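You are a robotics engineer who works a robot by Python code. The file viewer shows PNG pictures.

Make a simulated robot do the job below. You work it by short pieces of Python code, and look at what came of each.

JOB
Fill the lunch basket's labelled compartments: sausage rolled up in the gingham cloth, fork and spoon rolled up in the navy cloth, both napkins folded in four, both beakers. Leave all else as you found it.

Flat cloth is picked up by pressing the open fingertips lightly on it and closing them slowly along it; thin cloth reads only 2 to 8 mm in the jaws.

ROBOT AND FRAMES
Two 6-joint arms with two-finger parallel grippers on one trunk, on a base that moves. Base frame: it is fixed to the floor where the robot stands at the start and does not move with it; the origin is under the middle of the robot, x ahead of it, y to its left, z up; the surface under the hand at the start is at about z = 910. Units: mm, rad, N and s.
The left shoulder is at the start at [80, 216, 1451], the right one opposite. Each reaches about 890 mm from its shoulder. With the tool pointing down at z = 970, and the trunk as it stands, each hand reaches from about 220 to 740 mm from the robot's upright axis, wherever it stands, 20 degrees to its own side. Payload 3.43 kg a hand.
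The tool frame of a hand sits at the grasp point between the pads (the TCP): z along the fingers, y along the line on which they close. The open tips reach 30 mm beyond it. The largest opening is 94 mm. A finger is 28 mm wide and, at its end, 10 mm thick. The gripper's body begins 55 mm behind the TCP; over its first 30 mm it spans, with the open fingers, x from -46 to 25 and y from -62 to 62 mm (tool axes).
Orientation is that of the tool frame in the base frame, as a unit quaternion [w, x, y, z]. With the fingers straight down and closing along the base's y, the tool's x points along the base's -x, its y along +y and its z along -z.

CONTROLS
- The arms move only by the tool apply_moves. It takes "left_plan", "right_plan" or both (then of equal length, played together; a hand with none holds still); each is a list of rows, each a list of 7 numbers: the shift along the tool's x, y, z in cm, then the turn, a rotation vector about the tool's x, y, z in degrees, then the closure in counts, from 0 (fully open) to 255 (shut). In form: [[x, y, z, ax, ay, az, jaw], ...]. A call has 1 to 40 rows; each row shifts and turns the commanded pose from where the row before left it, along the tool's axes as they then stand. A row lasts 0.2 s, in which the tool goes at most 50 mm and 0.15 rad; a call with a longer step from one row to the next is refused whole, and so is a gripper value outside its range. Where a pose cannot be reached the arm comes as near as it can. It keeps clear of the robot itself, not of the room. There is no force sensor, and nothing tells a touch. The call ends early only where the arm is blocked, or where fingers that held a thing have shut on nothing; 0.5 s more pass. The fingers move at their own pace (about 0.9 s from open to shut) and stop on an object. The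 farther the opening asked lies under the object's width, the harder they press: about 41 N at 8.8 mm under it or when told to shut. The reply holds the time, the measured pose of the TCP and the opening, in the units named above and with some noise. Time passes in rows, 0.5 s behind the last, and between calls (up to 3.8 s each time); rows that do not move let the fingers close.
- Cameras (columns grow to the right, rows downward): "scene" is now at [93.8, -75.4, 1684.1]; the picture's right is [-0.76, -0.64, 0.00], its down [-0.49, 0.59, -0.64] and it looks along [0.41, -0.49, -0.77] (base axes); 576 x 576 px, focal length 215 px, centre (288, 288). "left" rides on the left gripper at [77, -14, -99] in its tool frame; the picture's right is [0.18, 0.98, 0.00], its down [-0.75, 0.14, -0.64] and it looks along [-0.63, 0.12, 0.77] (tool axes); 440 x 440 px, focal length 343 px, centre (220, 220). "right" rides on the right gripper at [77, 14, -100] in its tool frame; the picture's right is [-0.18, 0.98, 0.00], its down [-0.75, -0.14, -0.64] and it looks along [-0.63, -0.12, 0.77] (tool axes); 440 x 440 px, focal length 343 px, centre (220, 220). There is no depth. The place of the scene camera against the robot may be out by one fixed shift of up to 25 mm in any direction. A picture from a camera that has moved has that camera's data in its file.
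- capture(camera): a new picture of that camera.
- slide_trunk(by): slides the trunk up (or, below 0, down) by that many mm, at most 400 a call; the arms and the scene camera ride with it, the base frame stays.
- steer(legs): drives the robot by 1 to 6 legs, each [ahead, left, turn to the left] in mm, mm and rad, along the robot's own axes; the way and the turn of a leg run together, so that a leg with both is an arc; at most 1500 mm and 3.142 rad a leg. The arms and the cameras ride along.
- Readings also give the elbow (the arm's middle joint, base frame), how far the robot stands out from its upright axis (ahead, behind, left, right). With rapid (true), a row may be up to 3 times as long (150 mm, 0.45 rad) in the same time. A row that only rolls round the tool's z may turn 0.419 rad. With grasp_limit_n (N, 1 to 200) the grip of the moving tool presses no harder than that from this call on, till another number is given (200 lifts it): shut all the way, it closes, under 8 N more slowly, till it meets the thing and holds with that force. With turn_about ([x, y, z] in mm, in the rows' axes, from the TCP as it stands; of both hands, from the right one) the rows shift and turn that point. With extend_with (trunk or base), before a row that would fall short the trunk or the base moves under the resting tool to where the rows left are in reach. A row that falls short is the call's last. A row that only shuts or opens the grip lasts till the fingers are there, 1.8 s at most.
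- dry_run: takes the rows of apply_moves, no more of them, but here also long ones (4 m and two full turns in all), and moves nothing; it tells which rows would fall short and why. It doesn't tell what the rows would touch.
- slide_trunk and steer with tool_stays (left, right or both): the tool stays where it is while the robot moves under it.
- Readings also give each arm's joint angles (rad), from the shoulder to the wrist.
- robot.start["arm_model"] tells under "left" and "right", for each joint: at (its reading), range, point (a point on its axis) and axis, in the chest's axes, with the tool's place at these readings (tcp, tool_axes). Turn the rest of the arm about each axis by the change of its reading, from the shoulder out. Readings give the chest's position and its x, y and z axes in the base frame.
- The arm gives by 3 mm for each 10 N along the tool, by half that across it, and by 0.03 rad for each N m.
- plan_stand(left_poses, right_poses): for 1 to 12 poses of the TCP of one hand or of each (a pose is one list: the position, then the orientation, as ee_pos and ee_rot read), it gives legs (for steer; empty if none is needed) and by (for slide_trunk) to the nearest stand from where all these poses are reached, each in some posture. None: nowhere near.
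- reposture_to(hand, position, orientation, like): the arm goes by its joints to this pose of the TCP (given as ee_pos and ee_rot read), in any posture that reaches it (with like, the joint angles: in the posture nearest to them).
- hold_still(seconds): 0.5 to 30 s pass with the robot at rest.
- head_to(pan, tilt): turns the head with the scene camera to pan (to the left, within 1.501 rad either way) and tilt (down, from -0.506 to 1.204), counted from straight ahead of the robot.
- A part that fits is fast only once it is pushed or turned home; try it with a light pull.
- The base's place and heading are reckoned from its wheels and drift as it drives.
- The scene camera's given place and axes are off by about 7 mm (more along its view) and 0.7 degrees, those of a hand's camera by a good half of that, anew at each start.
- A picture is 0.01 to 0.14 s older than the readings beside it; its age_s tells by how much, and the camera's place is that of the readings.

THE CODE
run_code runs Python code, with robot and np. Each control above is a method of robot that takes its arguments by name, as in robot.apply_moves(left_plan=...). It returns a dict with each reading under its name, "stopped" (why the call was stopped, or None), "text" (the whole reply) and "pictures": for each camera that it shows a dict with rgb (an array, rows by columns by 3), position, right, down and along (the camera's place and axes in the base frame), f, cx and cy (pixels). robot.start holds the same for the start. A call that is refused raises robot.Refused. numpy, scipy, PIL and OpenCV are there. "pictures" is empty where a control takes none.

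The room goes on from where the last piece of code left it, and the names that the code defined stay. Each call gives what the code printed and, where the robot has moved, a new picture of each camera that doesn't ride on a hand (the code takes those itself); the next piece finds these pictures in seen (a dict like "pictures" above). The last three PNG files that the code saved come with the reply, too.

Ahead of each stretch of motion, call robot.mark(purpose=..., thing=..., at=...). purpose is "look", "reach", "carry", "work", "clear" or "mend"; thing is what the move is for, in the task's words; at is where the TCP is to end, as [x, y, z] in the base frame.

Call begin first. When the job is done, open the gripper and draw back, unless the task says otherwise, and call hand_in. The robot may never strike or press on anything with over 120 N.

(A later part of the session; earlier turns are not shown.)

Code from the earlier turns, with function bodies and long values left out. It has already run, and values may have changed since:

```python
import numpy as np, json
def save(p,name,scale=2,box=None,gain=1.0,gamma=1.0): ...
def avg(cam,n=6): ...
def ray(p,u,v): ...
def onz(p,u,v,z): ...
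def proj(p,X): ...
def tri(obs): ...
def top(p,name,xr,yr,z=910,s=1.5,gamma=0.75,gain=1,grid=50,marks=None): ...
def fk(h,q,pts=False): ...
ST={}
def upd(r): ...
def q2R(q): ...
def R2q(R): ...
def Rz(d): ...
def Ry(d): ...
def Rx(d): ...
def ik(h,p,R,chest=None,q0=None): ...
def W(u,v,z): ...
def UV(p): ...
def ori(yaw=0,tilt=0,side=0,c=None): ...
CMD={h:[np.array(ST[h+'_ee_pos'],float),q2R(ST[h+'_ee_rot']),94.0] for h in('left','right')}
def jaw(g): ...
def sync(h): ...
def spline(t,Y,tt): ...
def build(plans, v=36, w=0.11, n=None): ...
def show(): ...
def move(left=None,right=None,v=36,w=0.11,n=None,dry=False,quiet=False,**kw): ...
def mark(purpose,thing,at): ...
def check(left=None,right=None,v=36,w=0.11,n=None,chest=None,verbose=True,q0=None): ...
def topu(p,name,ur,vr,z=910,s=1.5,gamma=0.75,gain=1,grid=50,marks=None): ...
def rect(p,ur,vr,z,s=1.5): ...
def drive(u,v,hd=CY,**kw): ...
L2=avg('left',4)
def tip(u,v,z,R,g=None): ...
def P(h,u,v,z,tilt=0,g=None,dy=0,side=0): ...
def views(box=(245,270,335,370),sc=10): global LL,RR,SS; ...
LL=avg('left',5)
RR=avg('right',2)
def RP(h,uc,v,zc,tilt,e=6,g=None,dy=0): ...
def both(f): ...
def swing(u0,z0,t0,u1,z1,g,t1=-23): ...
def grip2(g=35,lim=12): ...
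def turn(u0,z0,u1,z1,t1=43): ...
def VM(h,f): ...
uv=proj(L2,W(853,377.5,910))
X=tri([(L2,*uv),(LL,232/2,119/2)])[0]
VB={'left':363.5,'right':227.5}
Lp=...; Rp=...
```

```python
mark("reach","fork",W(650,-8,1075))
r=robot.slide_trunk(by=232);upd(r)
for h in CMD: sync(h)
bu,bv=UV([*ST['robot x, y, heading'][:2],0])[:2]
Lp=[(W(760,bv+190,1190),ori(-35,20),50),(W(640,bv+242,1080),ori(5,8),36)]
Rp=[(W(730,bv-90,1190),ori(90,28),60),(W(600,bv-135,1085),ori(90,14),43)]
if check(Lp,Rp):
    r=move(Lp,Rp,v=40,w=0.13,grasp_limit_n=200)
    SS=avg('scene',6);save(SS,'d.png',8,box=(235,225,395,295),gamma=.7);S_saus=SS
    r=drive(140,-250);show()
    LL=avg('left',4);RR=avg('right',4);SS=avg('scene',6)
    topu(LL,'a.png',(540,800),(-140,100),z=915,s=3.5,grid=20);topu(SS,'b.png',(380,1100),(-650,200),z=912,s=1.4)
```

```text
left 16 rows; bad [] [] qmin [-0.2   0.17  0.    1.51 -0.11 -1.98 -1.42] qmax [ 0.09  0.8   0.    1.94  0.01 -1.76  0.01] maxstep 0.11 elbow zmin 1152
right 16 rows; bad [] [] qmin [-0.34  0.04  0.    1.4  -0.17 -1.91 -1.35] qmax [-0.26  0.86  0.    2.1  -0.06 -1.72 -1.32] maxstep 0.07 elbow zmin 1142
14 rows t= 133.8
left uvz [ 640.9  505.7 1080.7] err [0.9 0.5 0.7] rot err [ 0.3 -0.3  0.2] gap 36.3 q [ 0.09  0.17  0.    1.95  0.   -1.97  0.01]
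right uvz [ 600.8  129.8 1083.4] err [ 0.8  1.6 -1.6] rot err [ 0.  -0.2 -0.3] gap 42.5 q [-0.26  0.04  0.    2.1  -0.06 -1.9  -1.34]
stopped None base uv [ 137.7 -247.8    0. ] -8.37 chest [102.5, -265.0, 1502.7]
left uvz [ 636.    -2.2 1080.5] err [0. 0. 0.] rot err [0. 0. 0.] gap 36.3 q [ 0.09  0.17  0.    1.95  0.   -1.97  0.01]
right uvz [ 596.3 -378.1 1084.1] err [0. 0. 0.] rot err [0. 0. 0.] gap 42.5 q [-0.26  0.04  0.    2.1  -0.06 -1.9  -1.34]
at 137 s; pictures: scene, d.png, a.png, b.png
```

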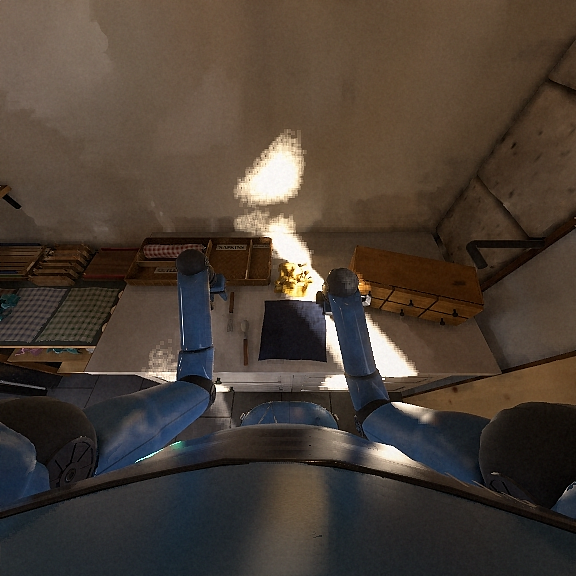

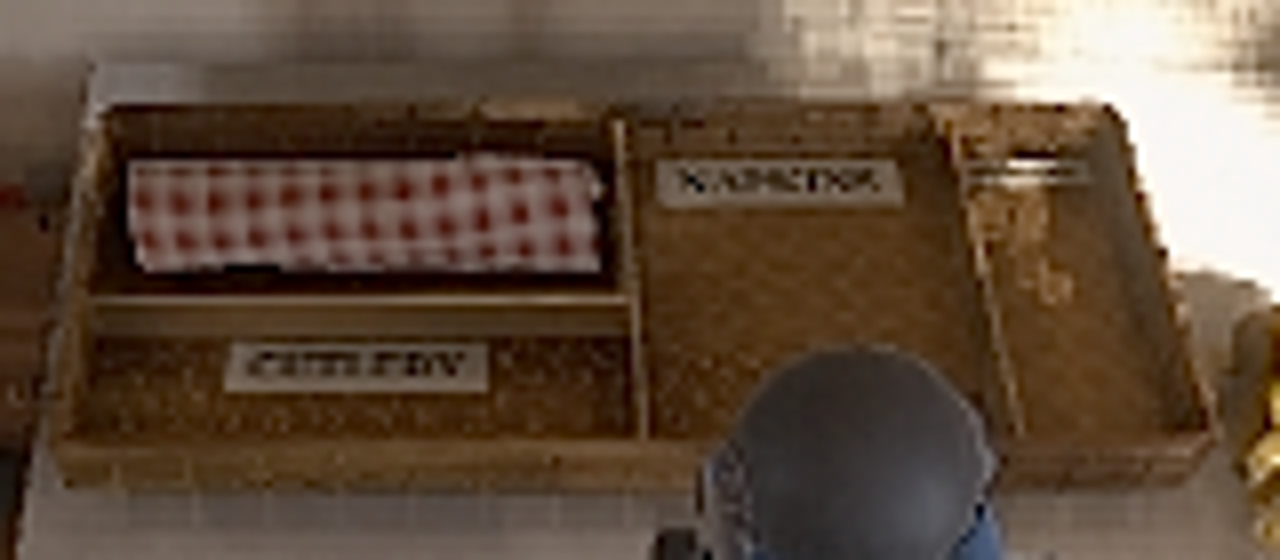

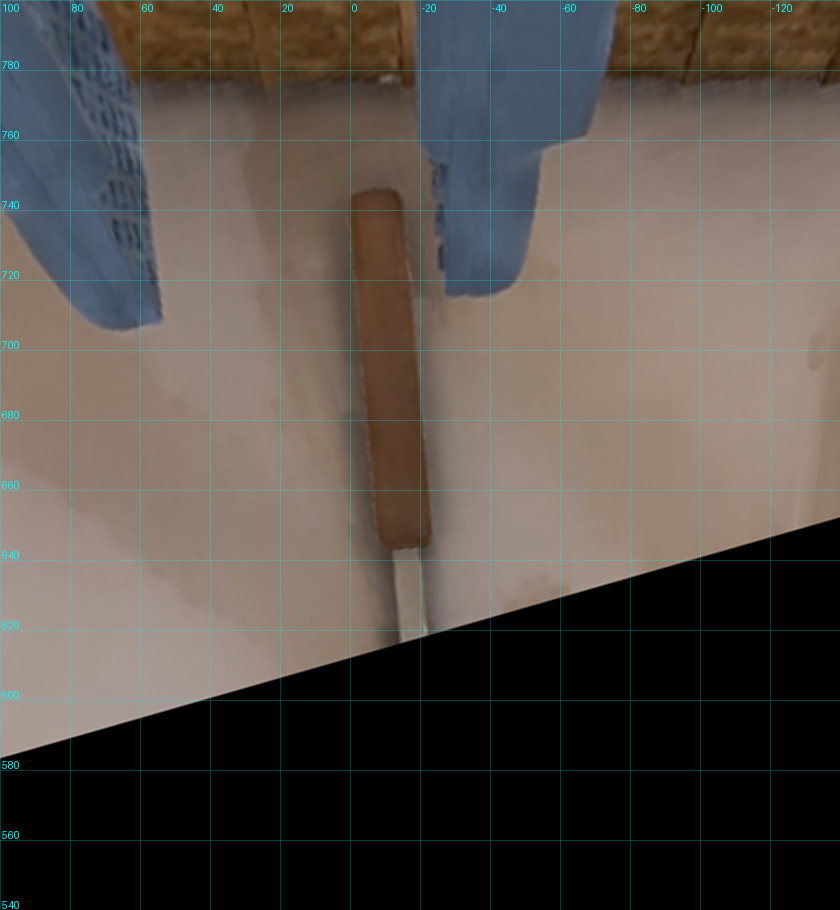

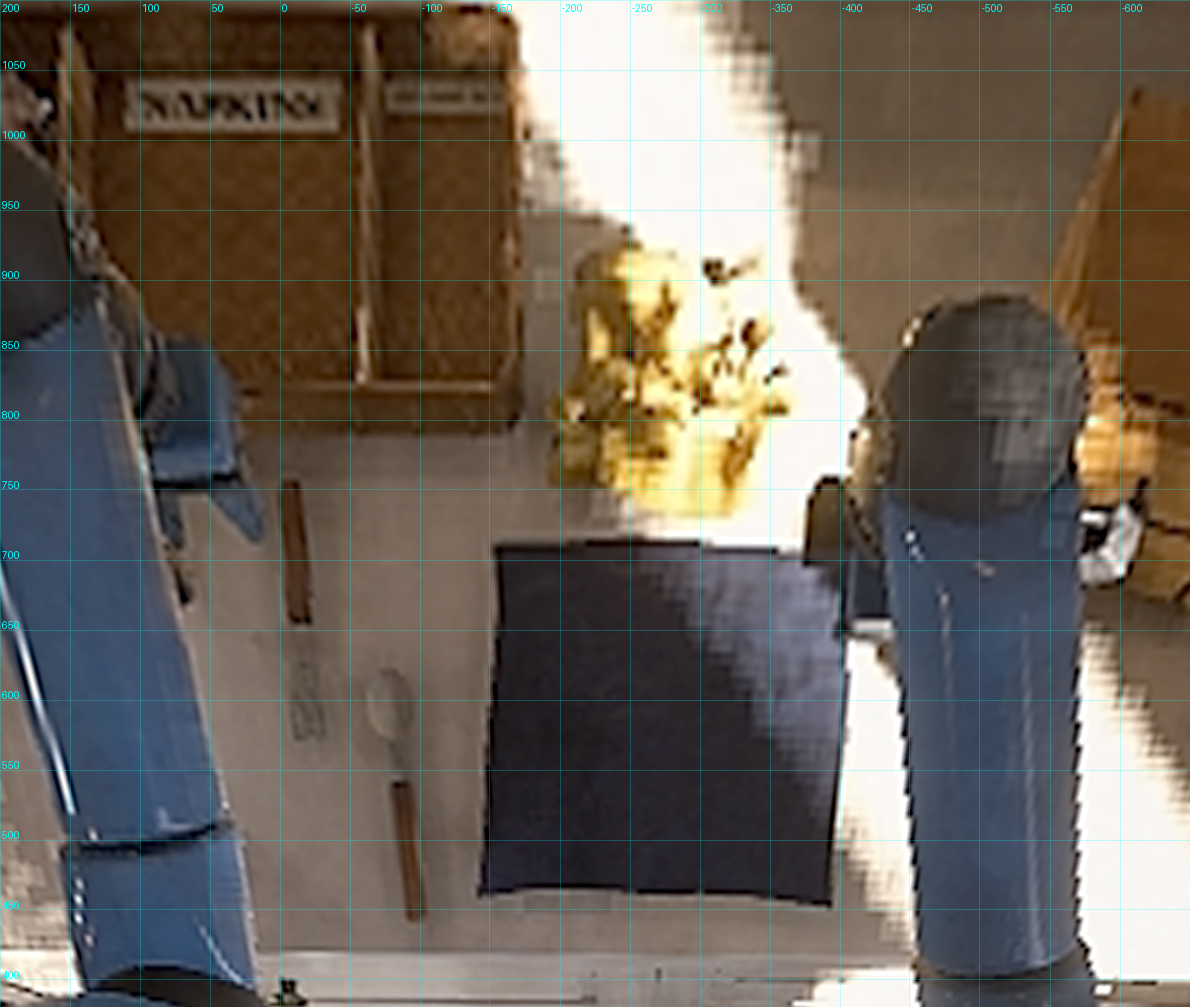

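```python
COR={'left':np.array([-2.7,2.5,0.]),'right':np.array([2.6,-1.8,0.])}
_avg=avg
def avg(cam,n=4):
    p=_avg(cam,n)
    if cam in COR:
        p['position']=np.array(p['position'])+q2R(ST[cam+'_ee_rot'])@COR[cam]
    return p
Lp=[(W(662,-10,1005),ori(4.4,0),34),(W(668,-11,975),None,34)]
r=move(Lp,None,v=[30,18])
LL=avg('left',4);topu(LL,'a.png',(560,780),(-100,80),z=915,s=4,grid=20);save(LL,'b.png',2,gamma=.8)
```

```text
5 rows t= 139.6
left uvz [667.9 -12.1 975.9] err [-0.1 -1.1  0.9] rot err [ 0.3 -0.4  0. ] gap 32.9 q [ 0.06  0.26  0.    1.49 -0.   -1.74  0.03]
right uvz [ 596.5 -380.5 1083.8] err [ 0.1 -2.4 -0.3] rot err [ 0.  -0.  -0.2] gap 42.5 q [-0.26  0.04  0.    2.1  -0.06 -1.9  -1.34]
at 140 s; pictures: scene, a.png, b.png
```

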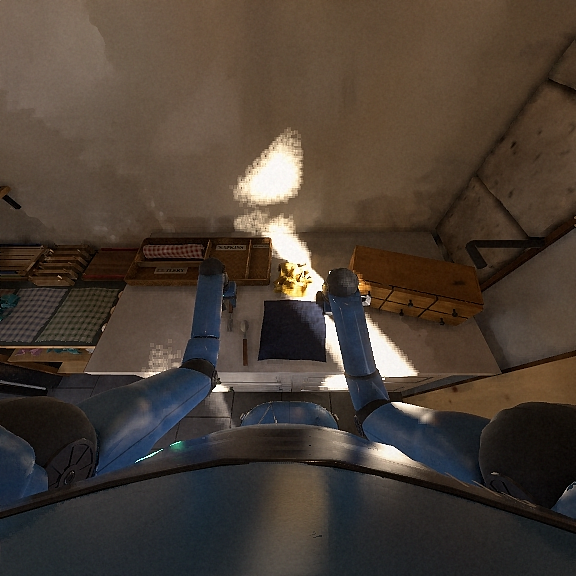

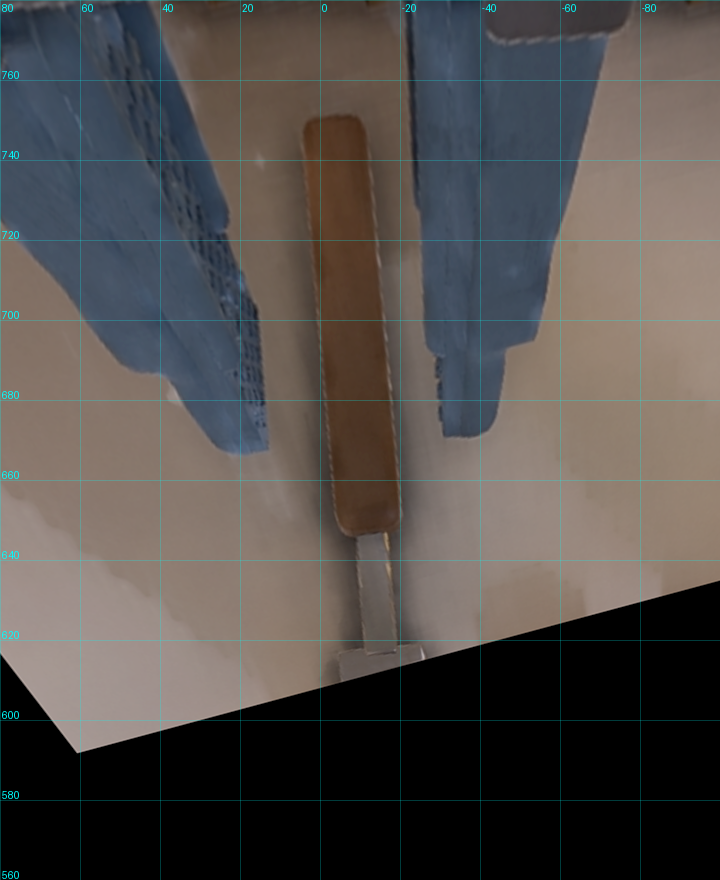

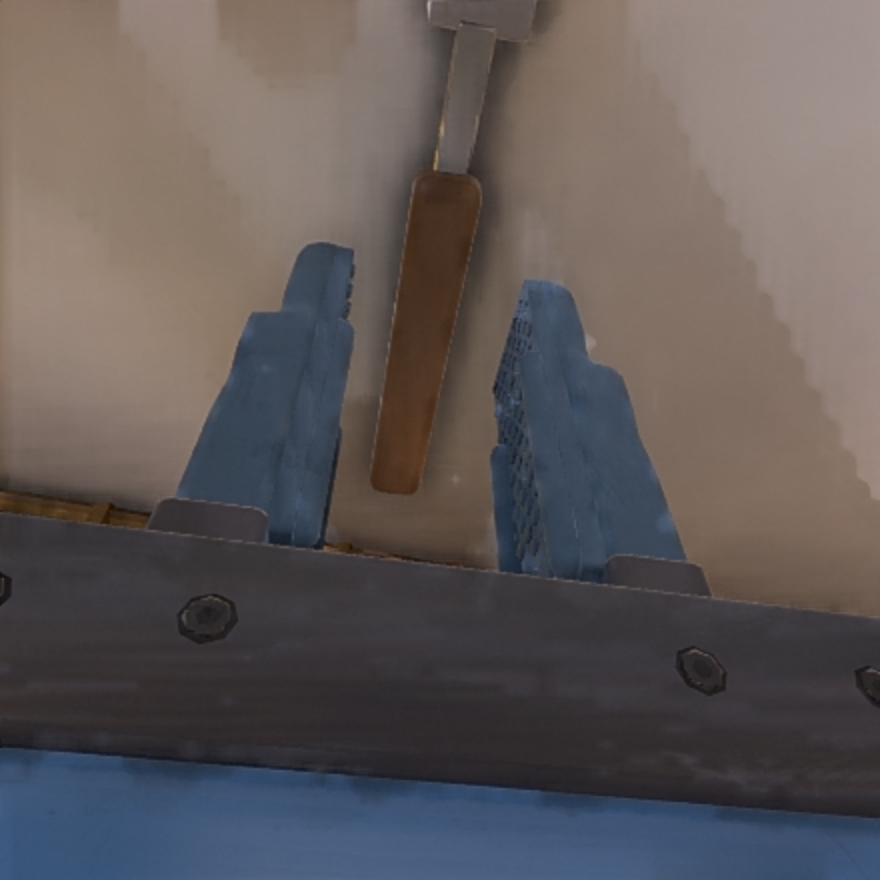

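```python
r=move([(W(668,-10,942.3),None,30)],None,v=14)
r=move([(None,None,0)],None,n=[1],grasp_limit_n=16)
mark("carry","fork onto the navy cloth",W(606,-260,945))
Lp=[(W(664,-22,985),ori(10,0)),(W(612,-245,990),ori(84,0)),(W(606,-260,962),ori(90,0))]
Rp=[(W(585,-410,1088),ori(90,14)),(W(560,-470,1090),ori(90,15)),(W(560,-470,1090),None)]
if ST['left_finger_gap']>8 and check(Lp,Rp):
    r=move(Lp,Rp,v=[25,36,18],w=0.125)
    LL=avg('left',4);topu(LL,'a.png',(440,740),(-420,-120),z=912,s=3,grid=20,gamma=.6);save(LL,'b.png',2,gamma=.7)
    SS=avg('scene',6);topu(SS,'c.png',(380,800),(-500,0),z=912,s=2)
```

```text
3 rows t= 140.5
left uvz [667.5 -10.8 942.7] err [-0.5 -0.8  0.4] rot err [ 0.3 -0.2  0. ] gap 30.0 q [ 0.06  0.26  0.    1.39 -0.   -1.64  0.02]
right uvz [ 596.5 -380.5 1083.8] err [ 0.1 -2.4 -0.3] rot err [ 0.  -0.  -0.2] gap 42.5 q [-0.26  0.04  0.    2.1  -0.06 -1.9  -1.34]
1 rows t= 142.0
left uvz [668.  -11.  942.8] err [ 0.  -1.   0.5] rot err [ 0.3 -0.1  0. ] gap 15.2 q [ 0.06  0.26  0.    1.38 -0.   -1.64  0.02]
right uvz [ 596.3 -380.4 1083.9] err [ 0.  -2.3 -0.2] rot err [ 0.  -0.  -0.2] gap 42.5 q [-0.26  0.04  0.    2.1  -0.06 -1.9  -1.34]
left 15 rows; bad [] [] qmin [-0.52  0.22  0.    1.38 -0.   -1.8   0.02] qmax [ 0.06  0.26  0.    1.59 -0.   -1.64  2.1 ] maxstep 0.18 elbow zmin 1157
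right 15 rows; bad [] [] qmin [-0.27 -0.08  0.    2.09 -0.07 -1.92 -1.58] qmax [ 0.    0.05  0.    2.25  0.   -1.9  -1.33] maxstep 0.05 elbow zmin 1139
STOPPED stopped in row 5 (left hand): the held thing left the tool; the commanded pose is now the measured one
time_s: 143.3
left_ee_pos: [641.9, -144.9, 988.4]
left_ee_rot: [-0.001, -0.113, 0.994, 0.002]
left_finger_gap: 7.4
left_joint angles: [-0.035, 0.232, 0.0, 1.562, -0.002, -1.799, 0.408]
left_elbow: [330.0, -88.0, 1159.0]
right_ee_pos: [510.9, -507.4, 1088.7]
right_ee_rot: [0.083, -0.649, 0.751, -0.093]
right_finger_gap: 42.5
right_joint angles: [-0.122, -0.024, 0.0, 2.192, -0.028, -1.92, -1.463]
right_elbow: [178.0, -494.0, 1140.0]
left joints allow a turn about the tool's z of: [3.316, -2.443]
right joints allow a turn about the tool's z of: [4.363, -1.396]
trunk travel left (down, up): [-834.0, 6.0]
robot x, y, heading: [101.9, -265.1, -0.146]
stands out: [560.0, 370.0, 350.0, 370.0]
chest position: [101.6, -268.7, 1502.8]
chest axes: [[0.9893, -0.1457, 0.0001], [0.1457, 0.9893, 0.0005], [-0.0002, -0.0005, 1.0]]
head pan, tilt: [0.0, 1.0]
stopped in row 5 (left hand): the held thing left the tool; the commanded pose is now the measured one
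left uvz [655.8 -54.2 988.4] err [ 49.8 205.8  26.4] rot err [  0.1   0.3 -69. ] gap 7.4 q [-0.04  0.23  0.    1.56 -0.   -1.8   0.41]
right uvz [ 576.5 -431.4 1088.7] err [16.5 38.6 -1.3] rot err [ 0.3  0.6 -0.3] gap 42.5 q [-0.12 -0.02  0.    2.19 -0.03 -1.92 -1.46]
15 rows t= 143.3
left uvz [655.8 -54.2 988.4] err [0. 0. 0.] rot err [0. 0. 0.] gap 7.4 q [-0.04  0.23  0.    1.56 -0.   -1.8   0.41]
right uvz [ 576.5 -431.4 1088.7] err [0. 0. 0.] rot err [0. 0. 0.] gap 42.5 q [-0.12 -0.02  0.    2.19 -0.03 -1.92 -1.46]
at 143 s; pictures: scene, a.png, b.png, c.png
```

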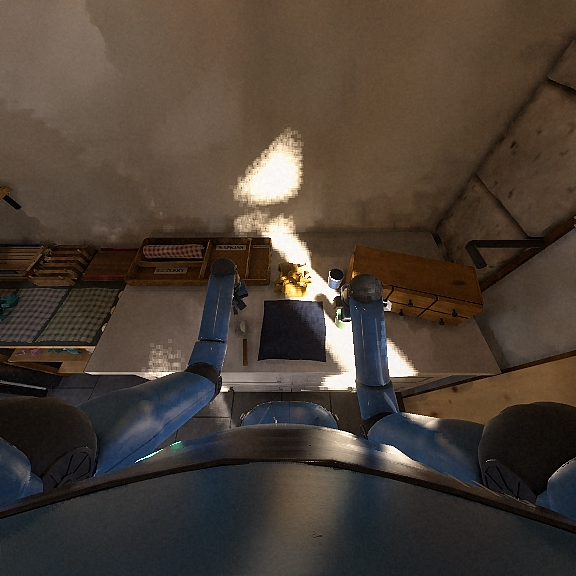

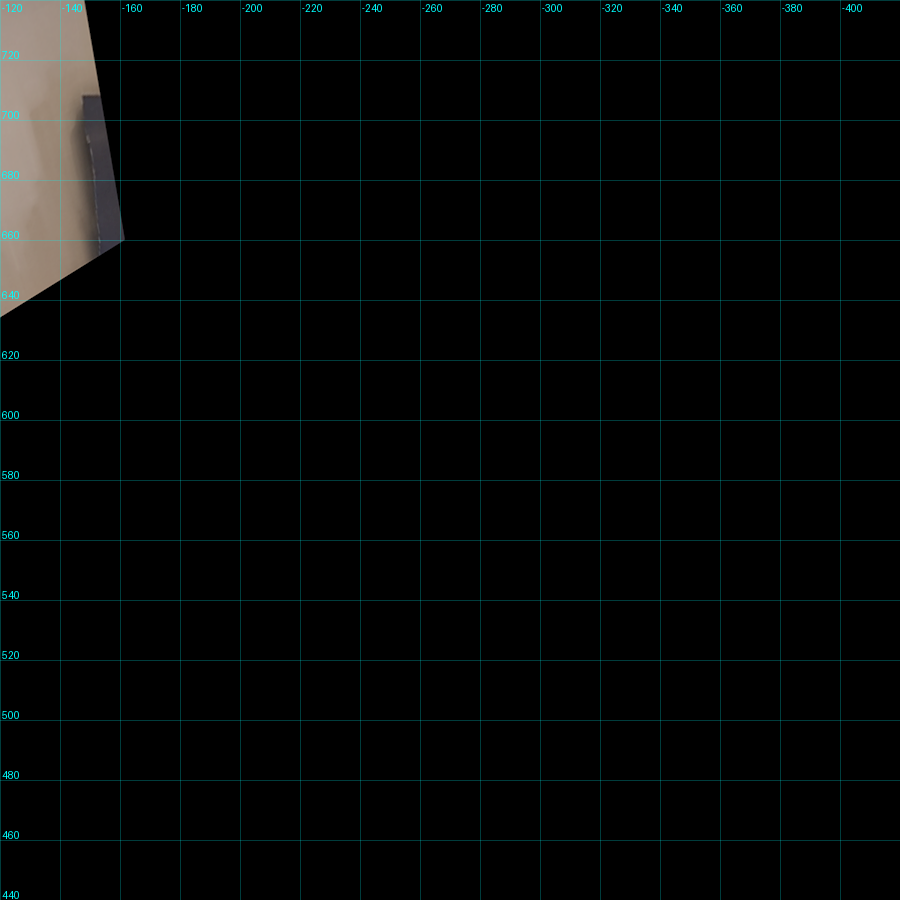

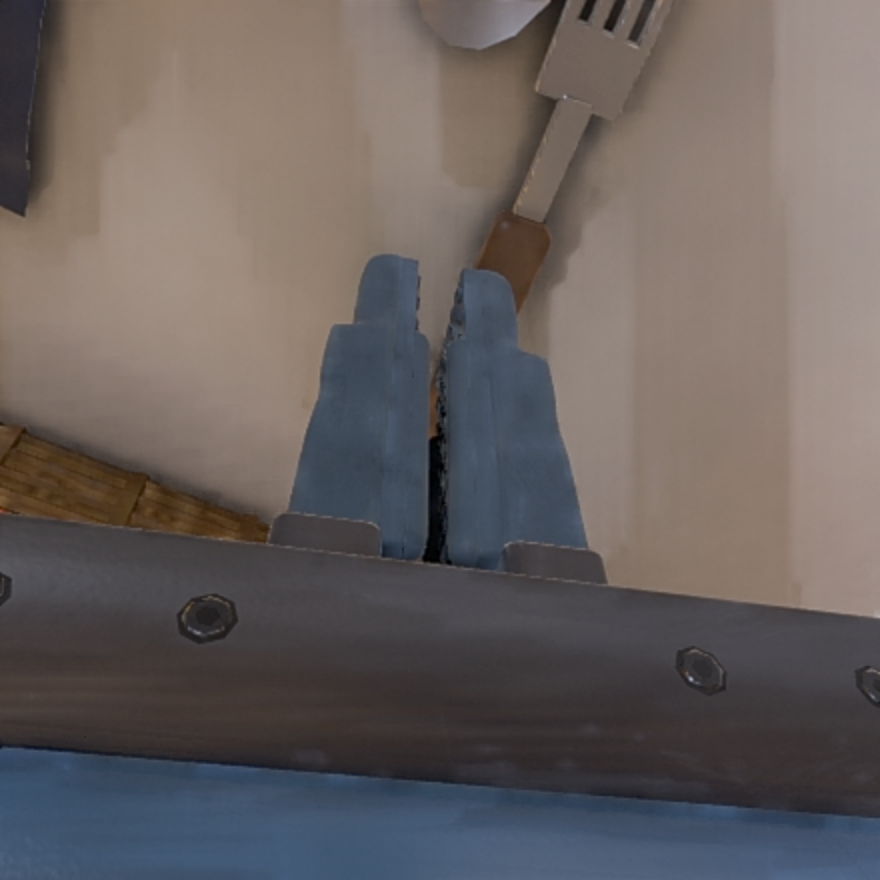

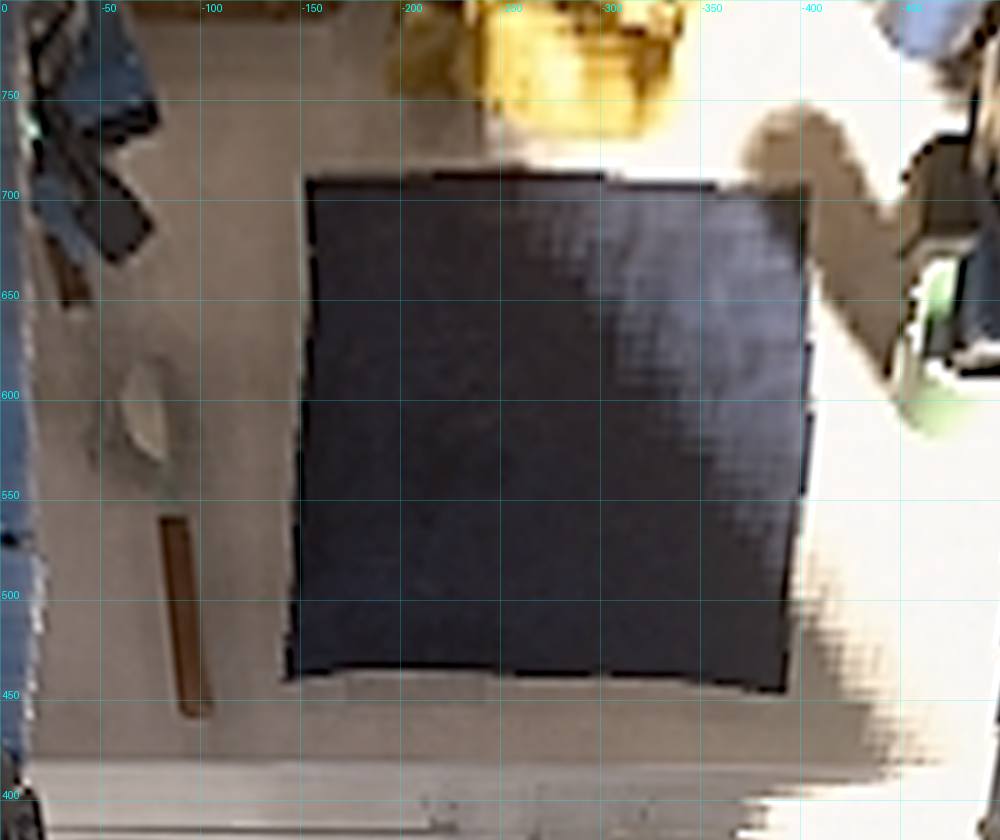

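```python
LL=avg('left',4);topu(LL,'a.png',(560,780),(-130,50),z=915,s=4,grid=20)
```

```text
at 143 s; pictures: a.png
```

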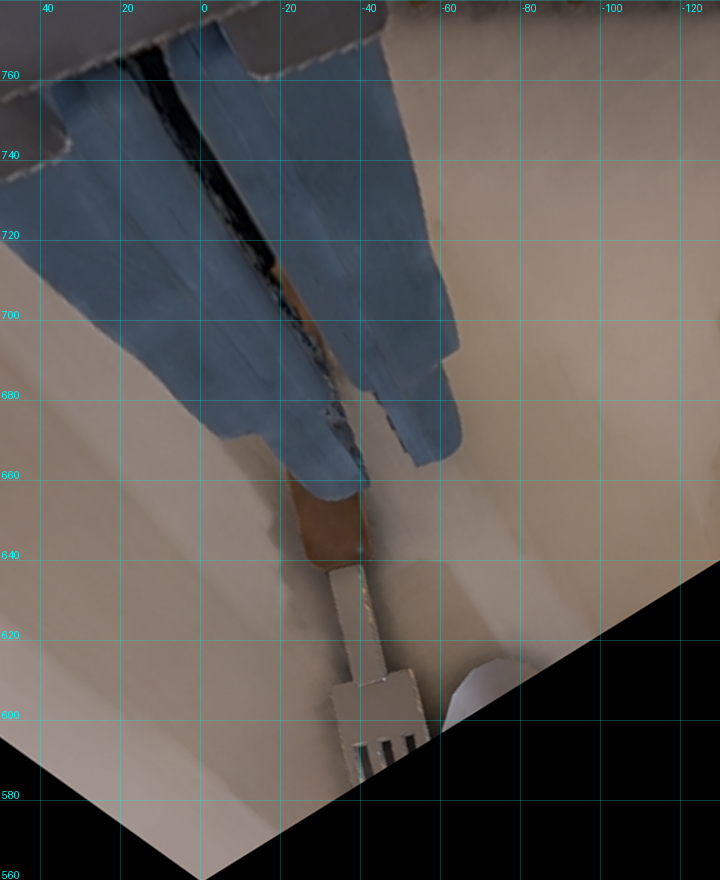

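```python
mark("mend","fork",W(652,-32.5,940))
r=move([(W(652,-34,972),ori(12.5,0),32),(W(652,-32.3,950),None,32),(W(652,-32.3,939.6),None,32)],None,v=[12,14,6],n=[3,0,0],grasp_limit_n=200)
LL=avg('left',3);save(LL,'a.png',2,gamma=.8)
r=move([(None,None,0)],None,n=[1],grasp_limit_n=30)
LL=avg('left',3);save(LL,'b.png',2,gamma=.8)
```

```text
7 rows t= 145.5
left uvz [652.4 -32.2 940. ] err [0.4 0.1 0.4] rot err [0.2 0.  0.3] gap 32.2 q [ 0.01  0.22  0.    1.44 -0.   -1.65  0.22]
right uvz [ 577.  -430.4 1088.5] err [ 0.5  1.  -0.2] rot err [-0.1  0.2 -0. ] gap 42.5 q [-0.12 -0.02  0.    2.19 -0.03 -1.92 -1.46]
1 rows t= 147.3
left uvz [651.9 -33.6 940. ] err [-0.1 -1.3  0.4] rot err [-0.1 -0.1 -0. ] gap 14.8 q [ 0.01  0.21  0.    1.44  0.   -1.65  0.21]
right uvz [ 576.7 -431.  1088.5] err [ 0.2  0.3 -0.2] rot err [0. 0. 0.] gap 42.5 q [-0.12 -0.02  0.    2.19 -0.03 -1.92 -1.46]
at 147 s; pictures: scene, a.png, b.png
```

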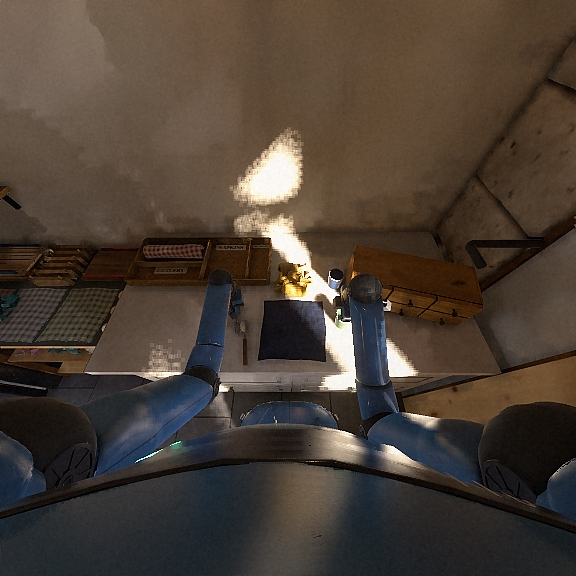

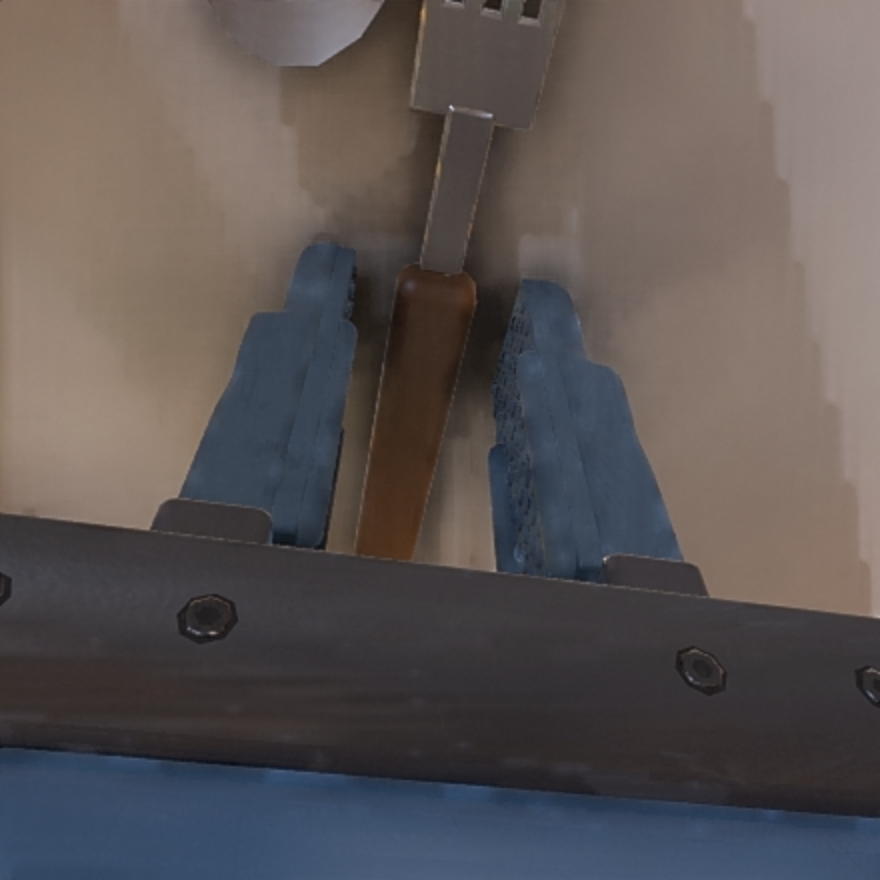

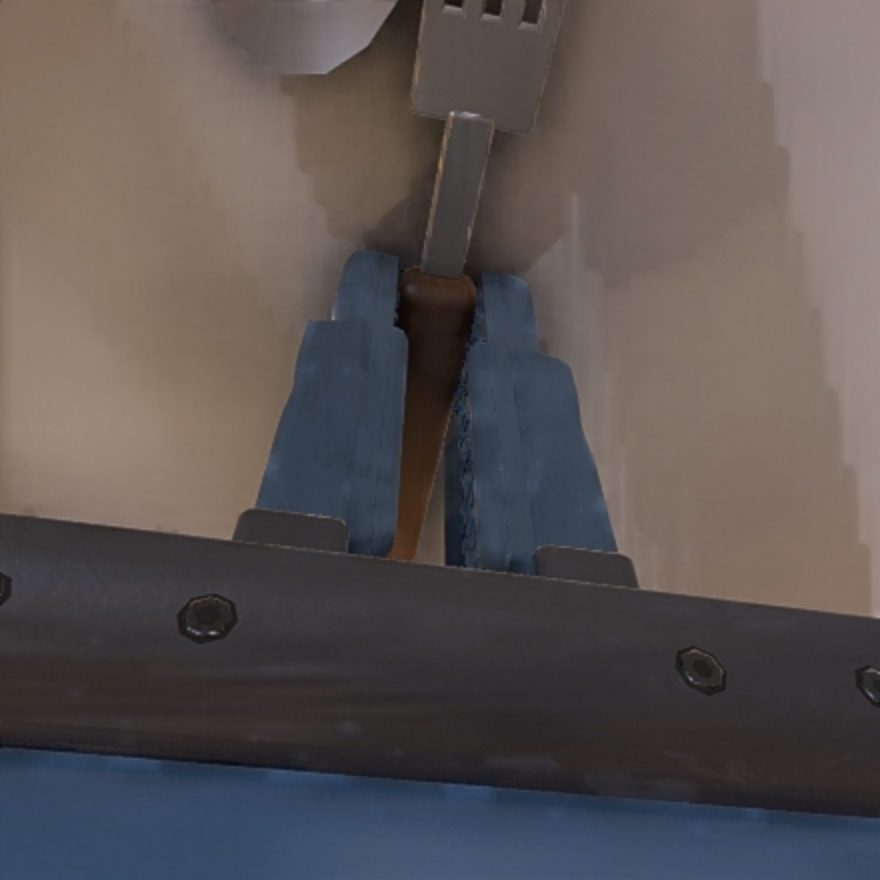

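```python
mark("carry","fork onto the navy cloth",W(606,-271,942))
Lp=[(W(651,-36,970),ori(14,0)),(W(612,-255,972),ori(85,0)),(W(606,-271,955),ori(90,0))]
Rp=[(W(570,-445,1089),None),(W(560,-475,1090),ori(90,15)),(W(560,-475,1090),None)]
if check(Lp,Rp):
    r=move(Lp,Rp,v=[12,28,12],w=0.11)
    LL=avg('left',4);topu(LL,'a.png',(440,740),(-420,-120),z=912,s=3,grid=20,gamma=.6);save(LL,'b.png',2,gamma=.7)
    SS=avg('scene',6);topu(SS,'c.png',(380,800),(-500,0),z=912,s=2)
```

```text
left 14 rows; bad [] [] qmin [-0.54  0.2   0.    1.4   0.   -1.75  0.21] qmax [ 0.02  0.27  0.    1.56  0.   -1.65  2.12] maxstep 0.18 elbow zmin 1155
right 14 rows; bad [] [] qmin [-0.12 -0.08  0.    2.19 -0.03 -1.92 -1.59] qmax [ 0.02 -0.02  0.    2.25  0.01 -1.91 -1.46] maxstep 0.04 elbow zmin 1139
18 rows t= 151.4
left uvz [ 606.3 -272.   954.8] err [ 0.3 -1.  -0.2] rot err [-0.1 -0.1 -0.2] gap 15.2 q [-0.54  0.27  0.    1.4   0.   -1.67  2.11]
right uvz [ 560.6 -474.3 1089.6] err [ 0.6  0.7 -0.4] rot err [ 0.1  0.3 -0.2] gap 42.5 q [ 0.02 -0.08  0.    2.25  0.01 -1.92 -1.59]
at 151 s; pictures: scene, a.png, b.png, c.png
```

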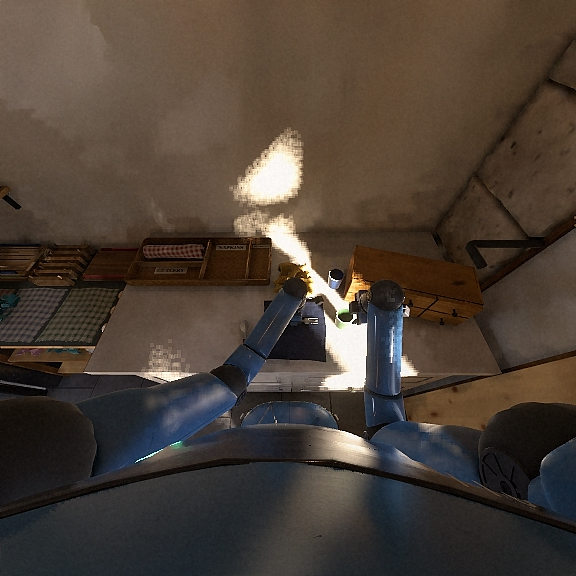

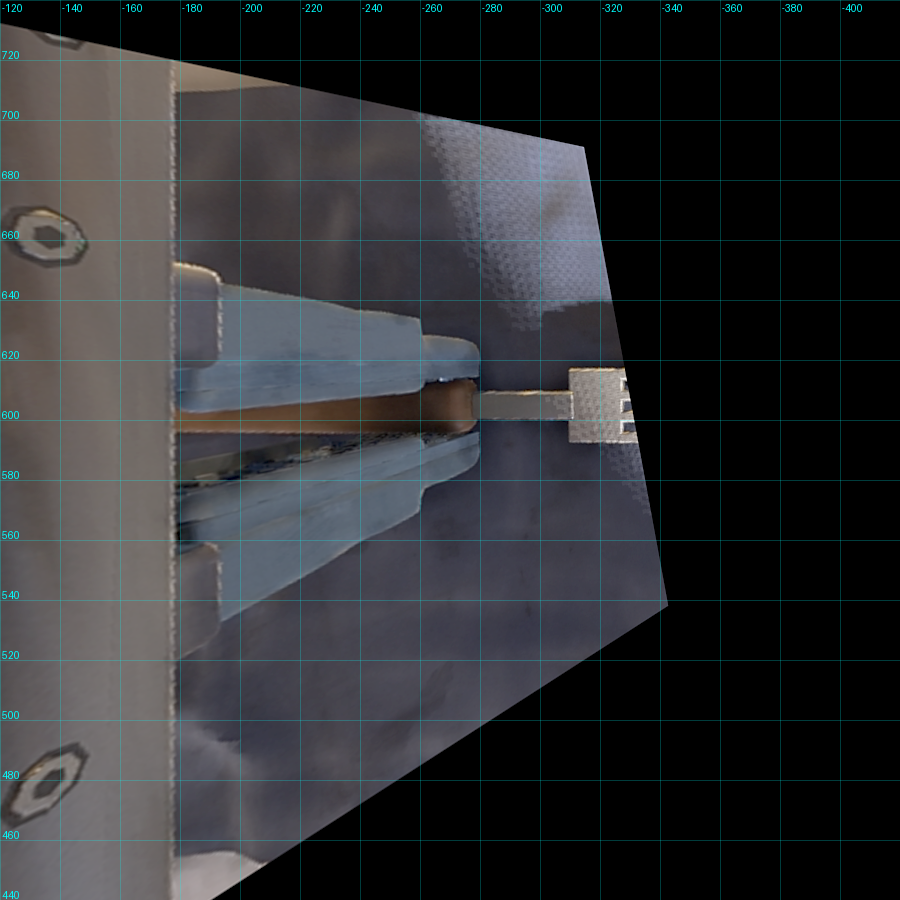

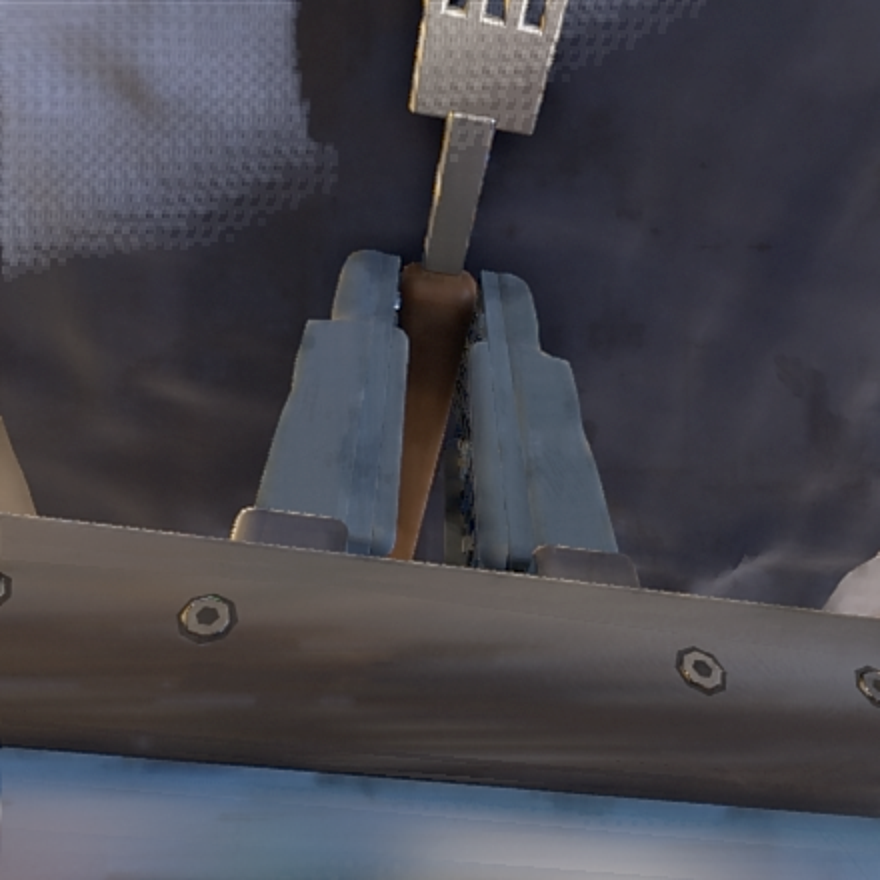

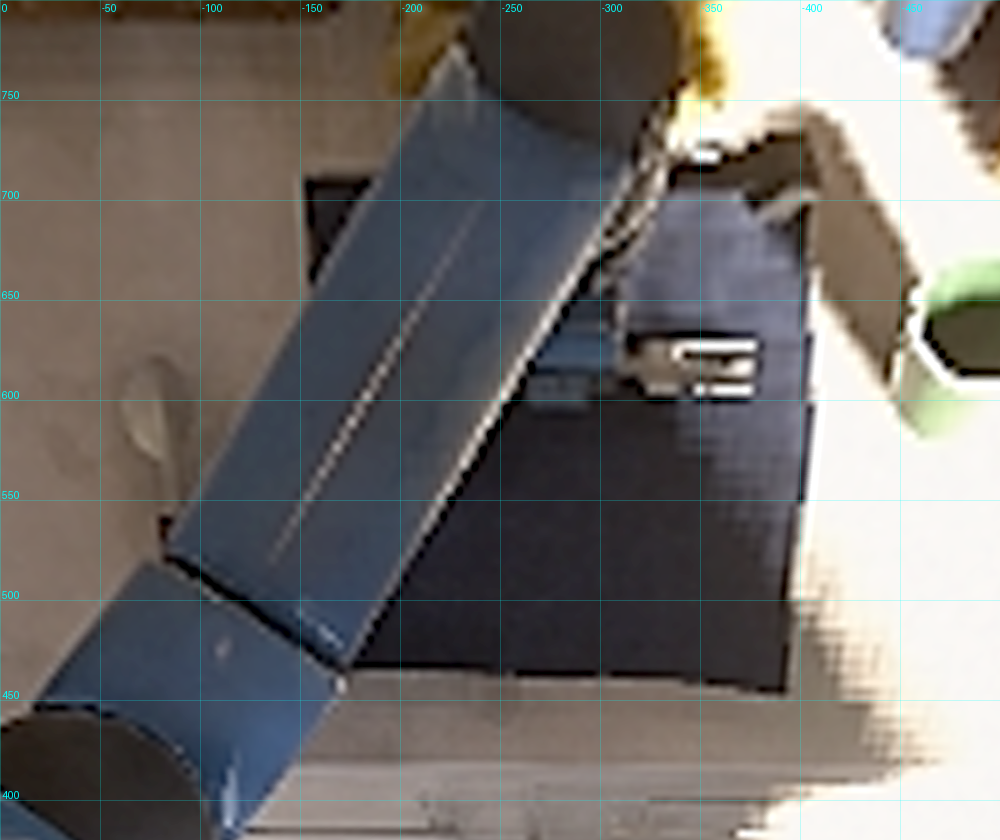

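```python
r=move([(W(605,-271,942.3),None)],None,v=6,quiet=True)
mark("reach","spoon",W(522,-82,975))
Lp=[(W(605,-271,943),None,27),(W(602,-268,975),ori(88,0),32),(W(520,-100,985),ori(14,0),34),(W(508,-84,978),ori(7,0),34)]
if check(Lp,None):
    r=move(Lp,None,v=[10,16,34,14],n=[2,0,0,0],w=0.125,grasp_limit_n=200)
    LL=avg('left',4);topu(LL,'a.png',(440,660),(-180,0),z=915,s=4,grid=20);save(LL,'b.png',2,gamma=.8)
    SS=avg('scene',6);topu(SS,'c.png',(380,800),(-500,0),z=912,s=2)
```

```text
left 16 rows; bad [] [] qmin [-0.54 -0.17  0.    1.37  0.   -1.85  0.29] qmax [-0.16  0.27  0.    1.99  0.   -1.64  2.12] maxstep 0.17 elbow zmin 1139
19 rows t= 157.0
left uvz [508.1 -85.3 977.5] err [ 0.1 -1.3 -0.5] rot err [-0.2  0.1  0.1] gap 32.9 q [-0.16 -0.17  0.    1.99  0.   -1.82  0.29]
right uvz [ 560.6 -474.3 1089.6] err [ 0.6  0.7 -0.4] rot err [ 0.1  0.3 -0.2] gap 42.5 q [ 0.02 -0.08  0.    2.25  0.01 -1.92 -1.59]
at 157 s; pictures: scene, a.png, b.png, c.png
```

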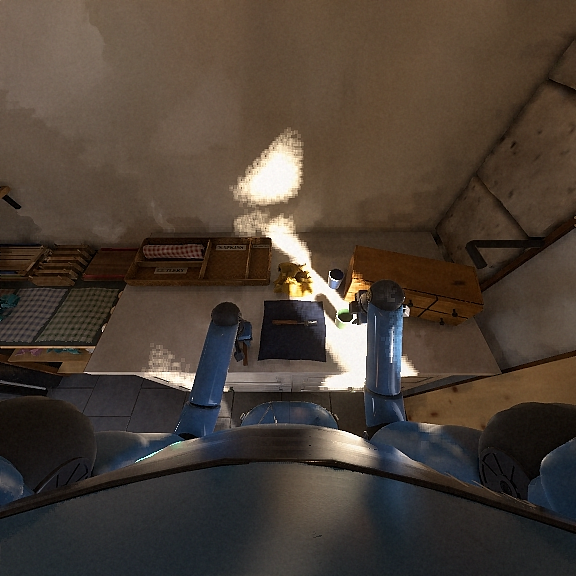

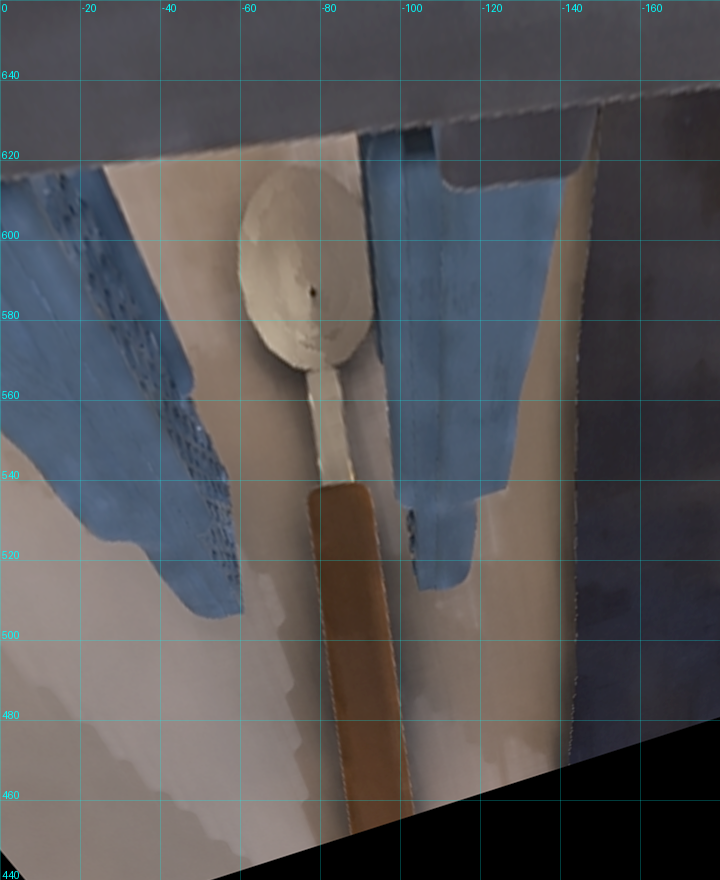

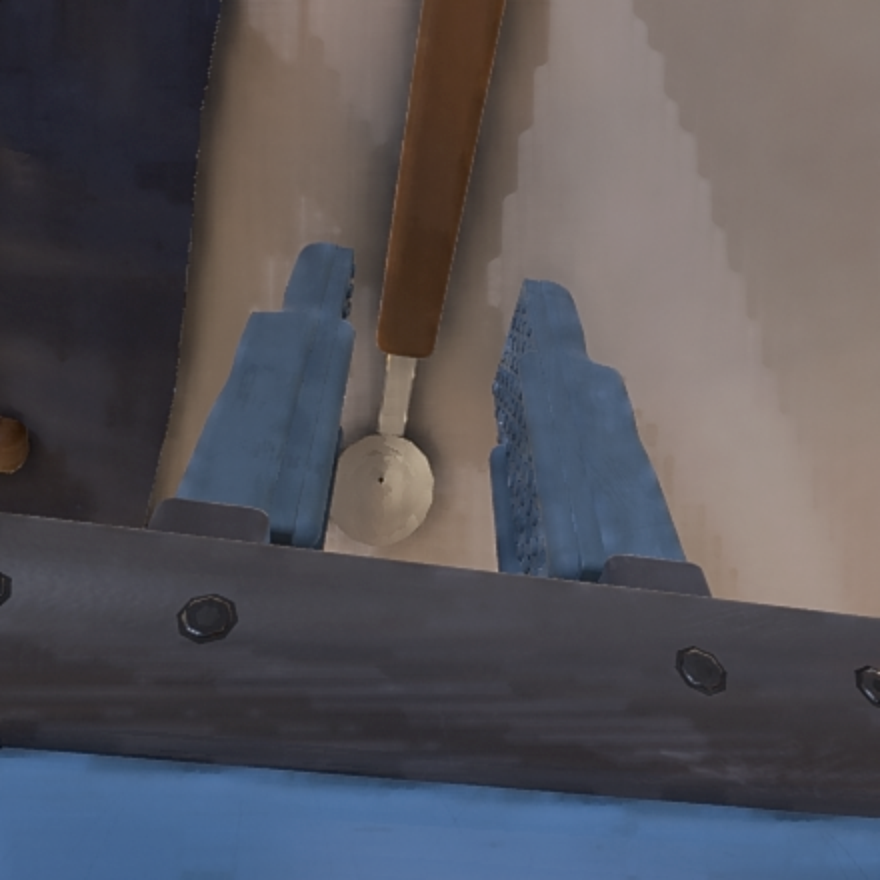

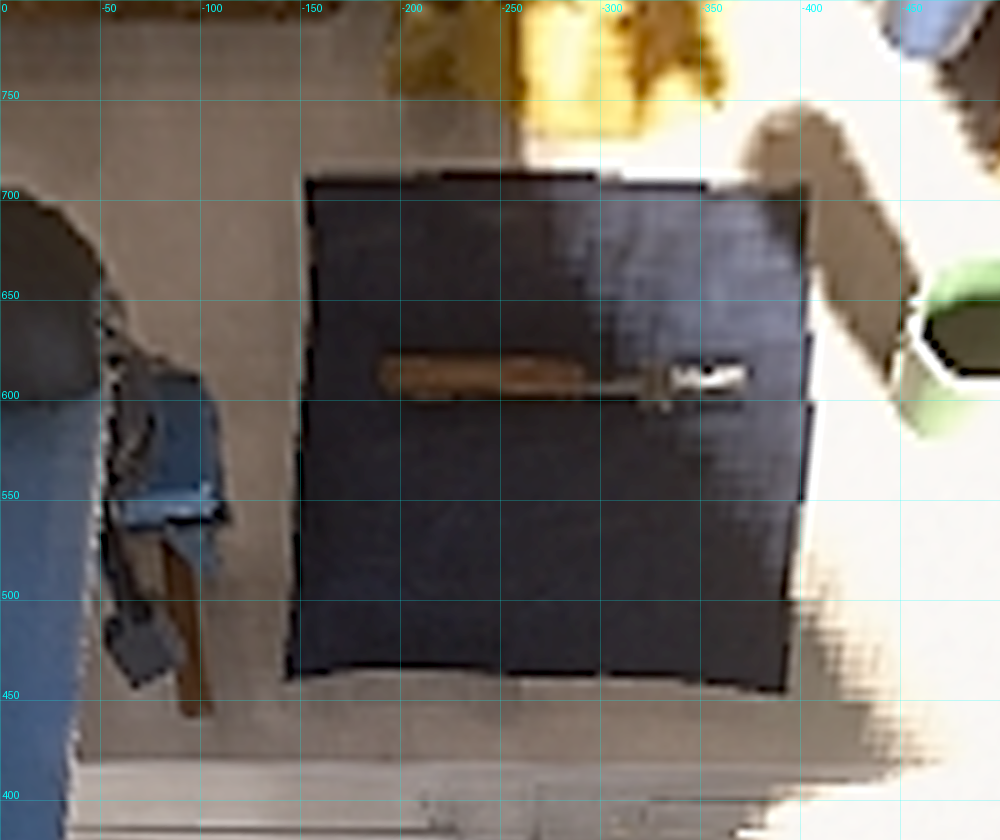

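```python
r=move([(W(523,-85.6,952),ori(7.2,0),32),(W(524,-85.6,939.4),None,32)],None,v=[15,6],quiet=True)
r=move([(None,None,0)],None,n=[1],grasp_limit_n=30)
mark("carry","spoon onto the navy cloth",W(605,-269,950))
Lp=[(W(526,-88,972),ori(5,0)),(W(598,-255,980),ori(-85,0)),(W(604,-269,966),ori(-90,0))]
if ST['left_finger_gap']>10 and check(Lp,None):
    r=move(Lp,None,v=[12,28,12],w=0.11)
    LL=avg('left',4);topu(LL,'a.png',(520,700),(-400,-160),z=918,s=4,grid=20,gamma=.6);save(LL,'b.png',2,gamma=.7)
```

```text
1 rows t= 159.6
left uvz [524.6 -86.5 940. ] err [ 0.6 -0.9  0.6] rot err [ 0.  0. -0.] gap 14.8 q [-0.16 -0.13  0.    1.84  0.   -1.71  0.29]
right uvz [ 560.1 -474.4 1089.7] err [ 0.1  0.6 -0.3] rot err [ 0.3  0.1 -0.3] gap 42.5 q [ 0.02 -0.08  0.    2.25  0.01 -1.92 -1.59]
left 17 rows; bad [] [] qmin [-0.54 -0.13  0.    1.45  0.   -1.82 -1.03] qmax [-0.15  0.26  0.    1.93  0.   -1.7   0.29] maxstep 0.1 elbow zmin 1139
20 rows t= 164.2
left uvz [ 604.4 -269.2  965.7] err [ 0.4 -0.2 -0.3] rot err [-0.1  0.2 -0. ] gap 14.8 q [-0.54  0.26  0.    1.45  0.   -1.71 -1.03]
right uvz [ 560.5 -474.2 1089.7] err [ 0.5  0.8 -0.3] rot err [ 0.1  0.3 -0.2] gap 42.5 q [ 0.02 -0.08  0.    2.25  0.01 -1.92 -1.59]
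at 164 s; pictures: scene, a.png, b.png
```

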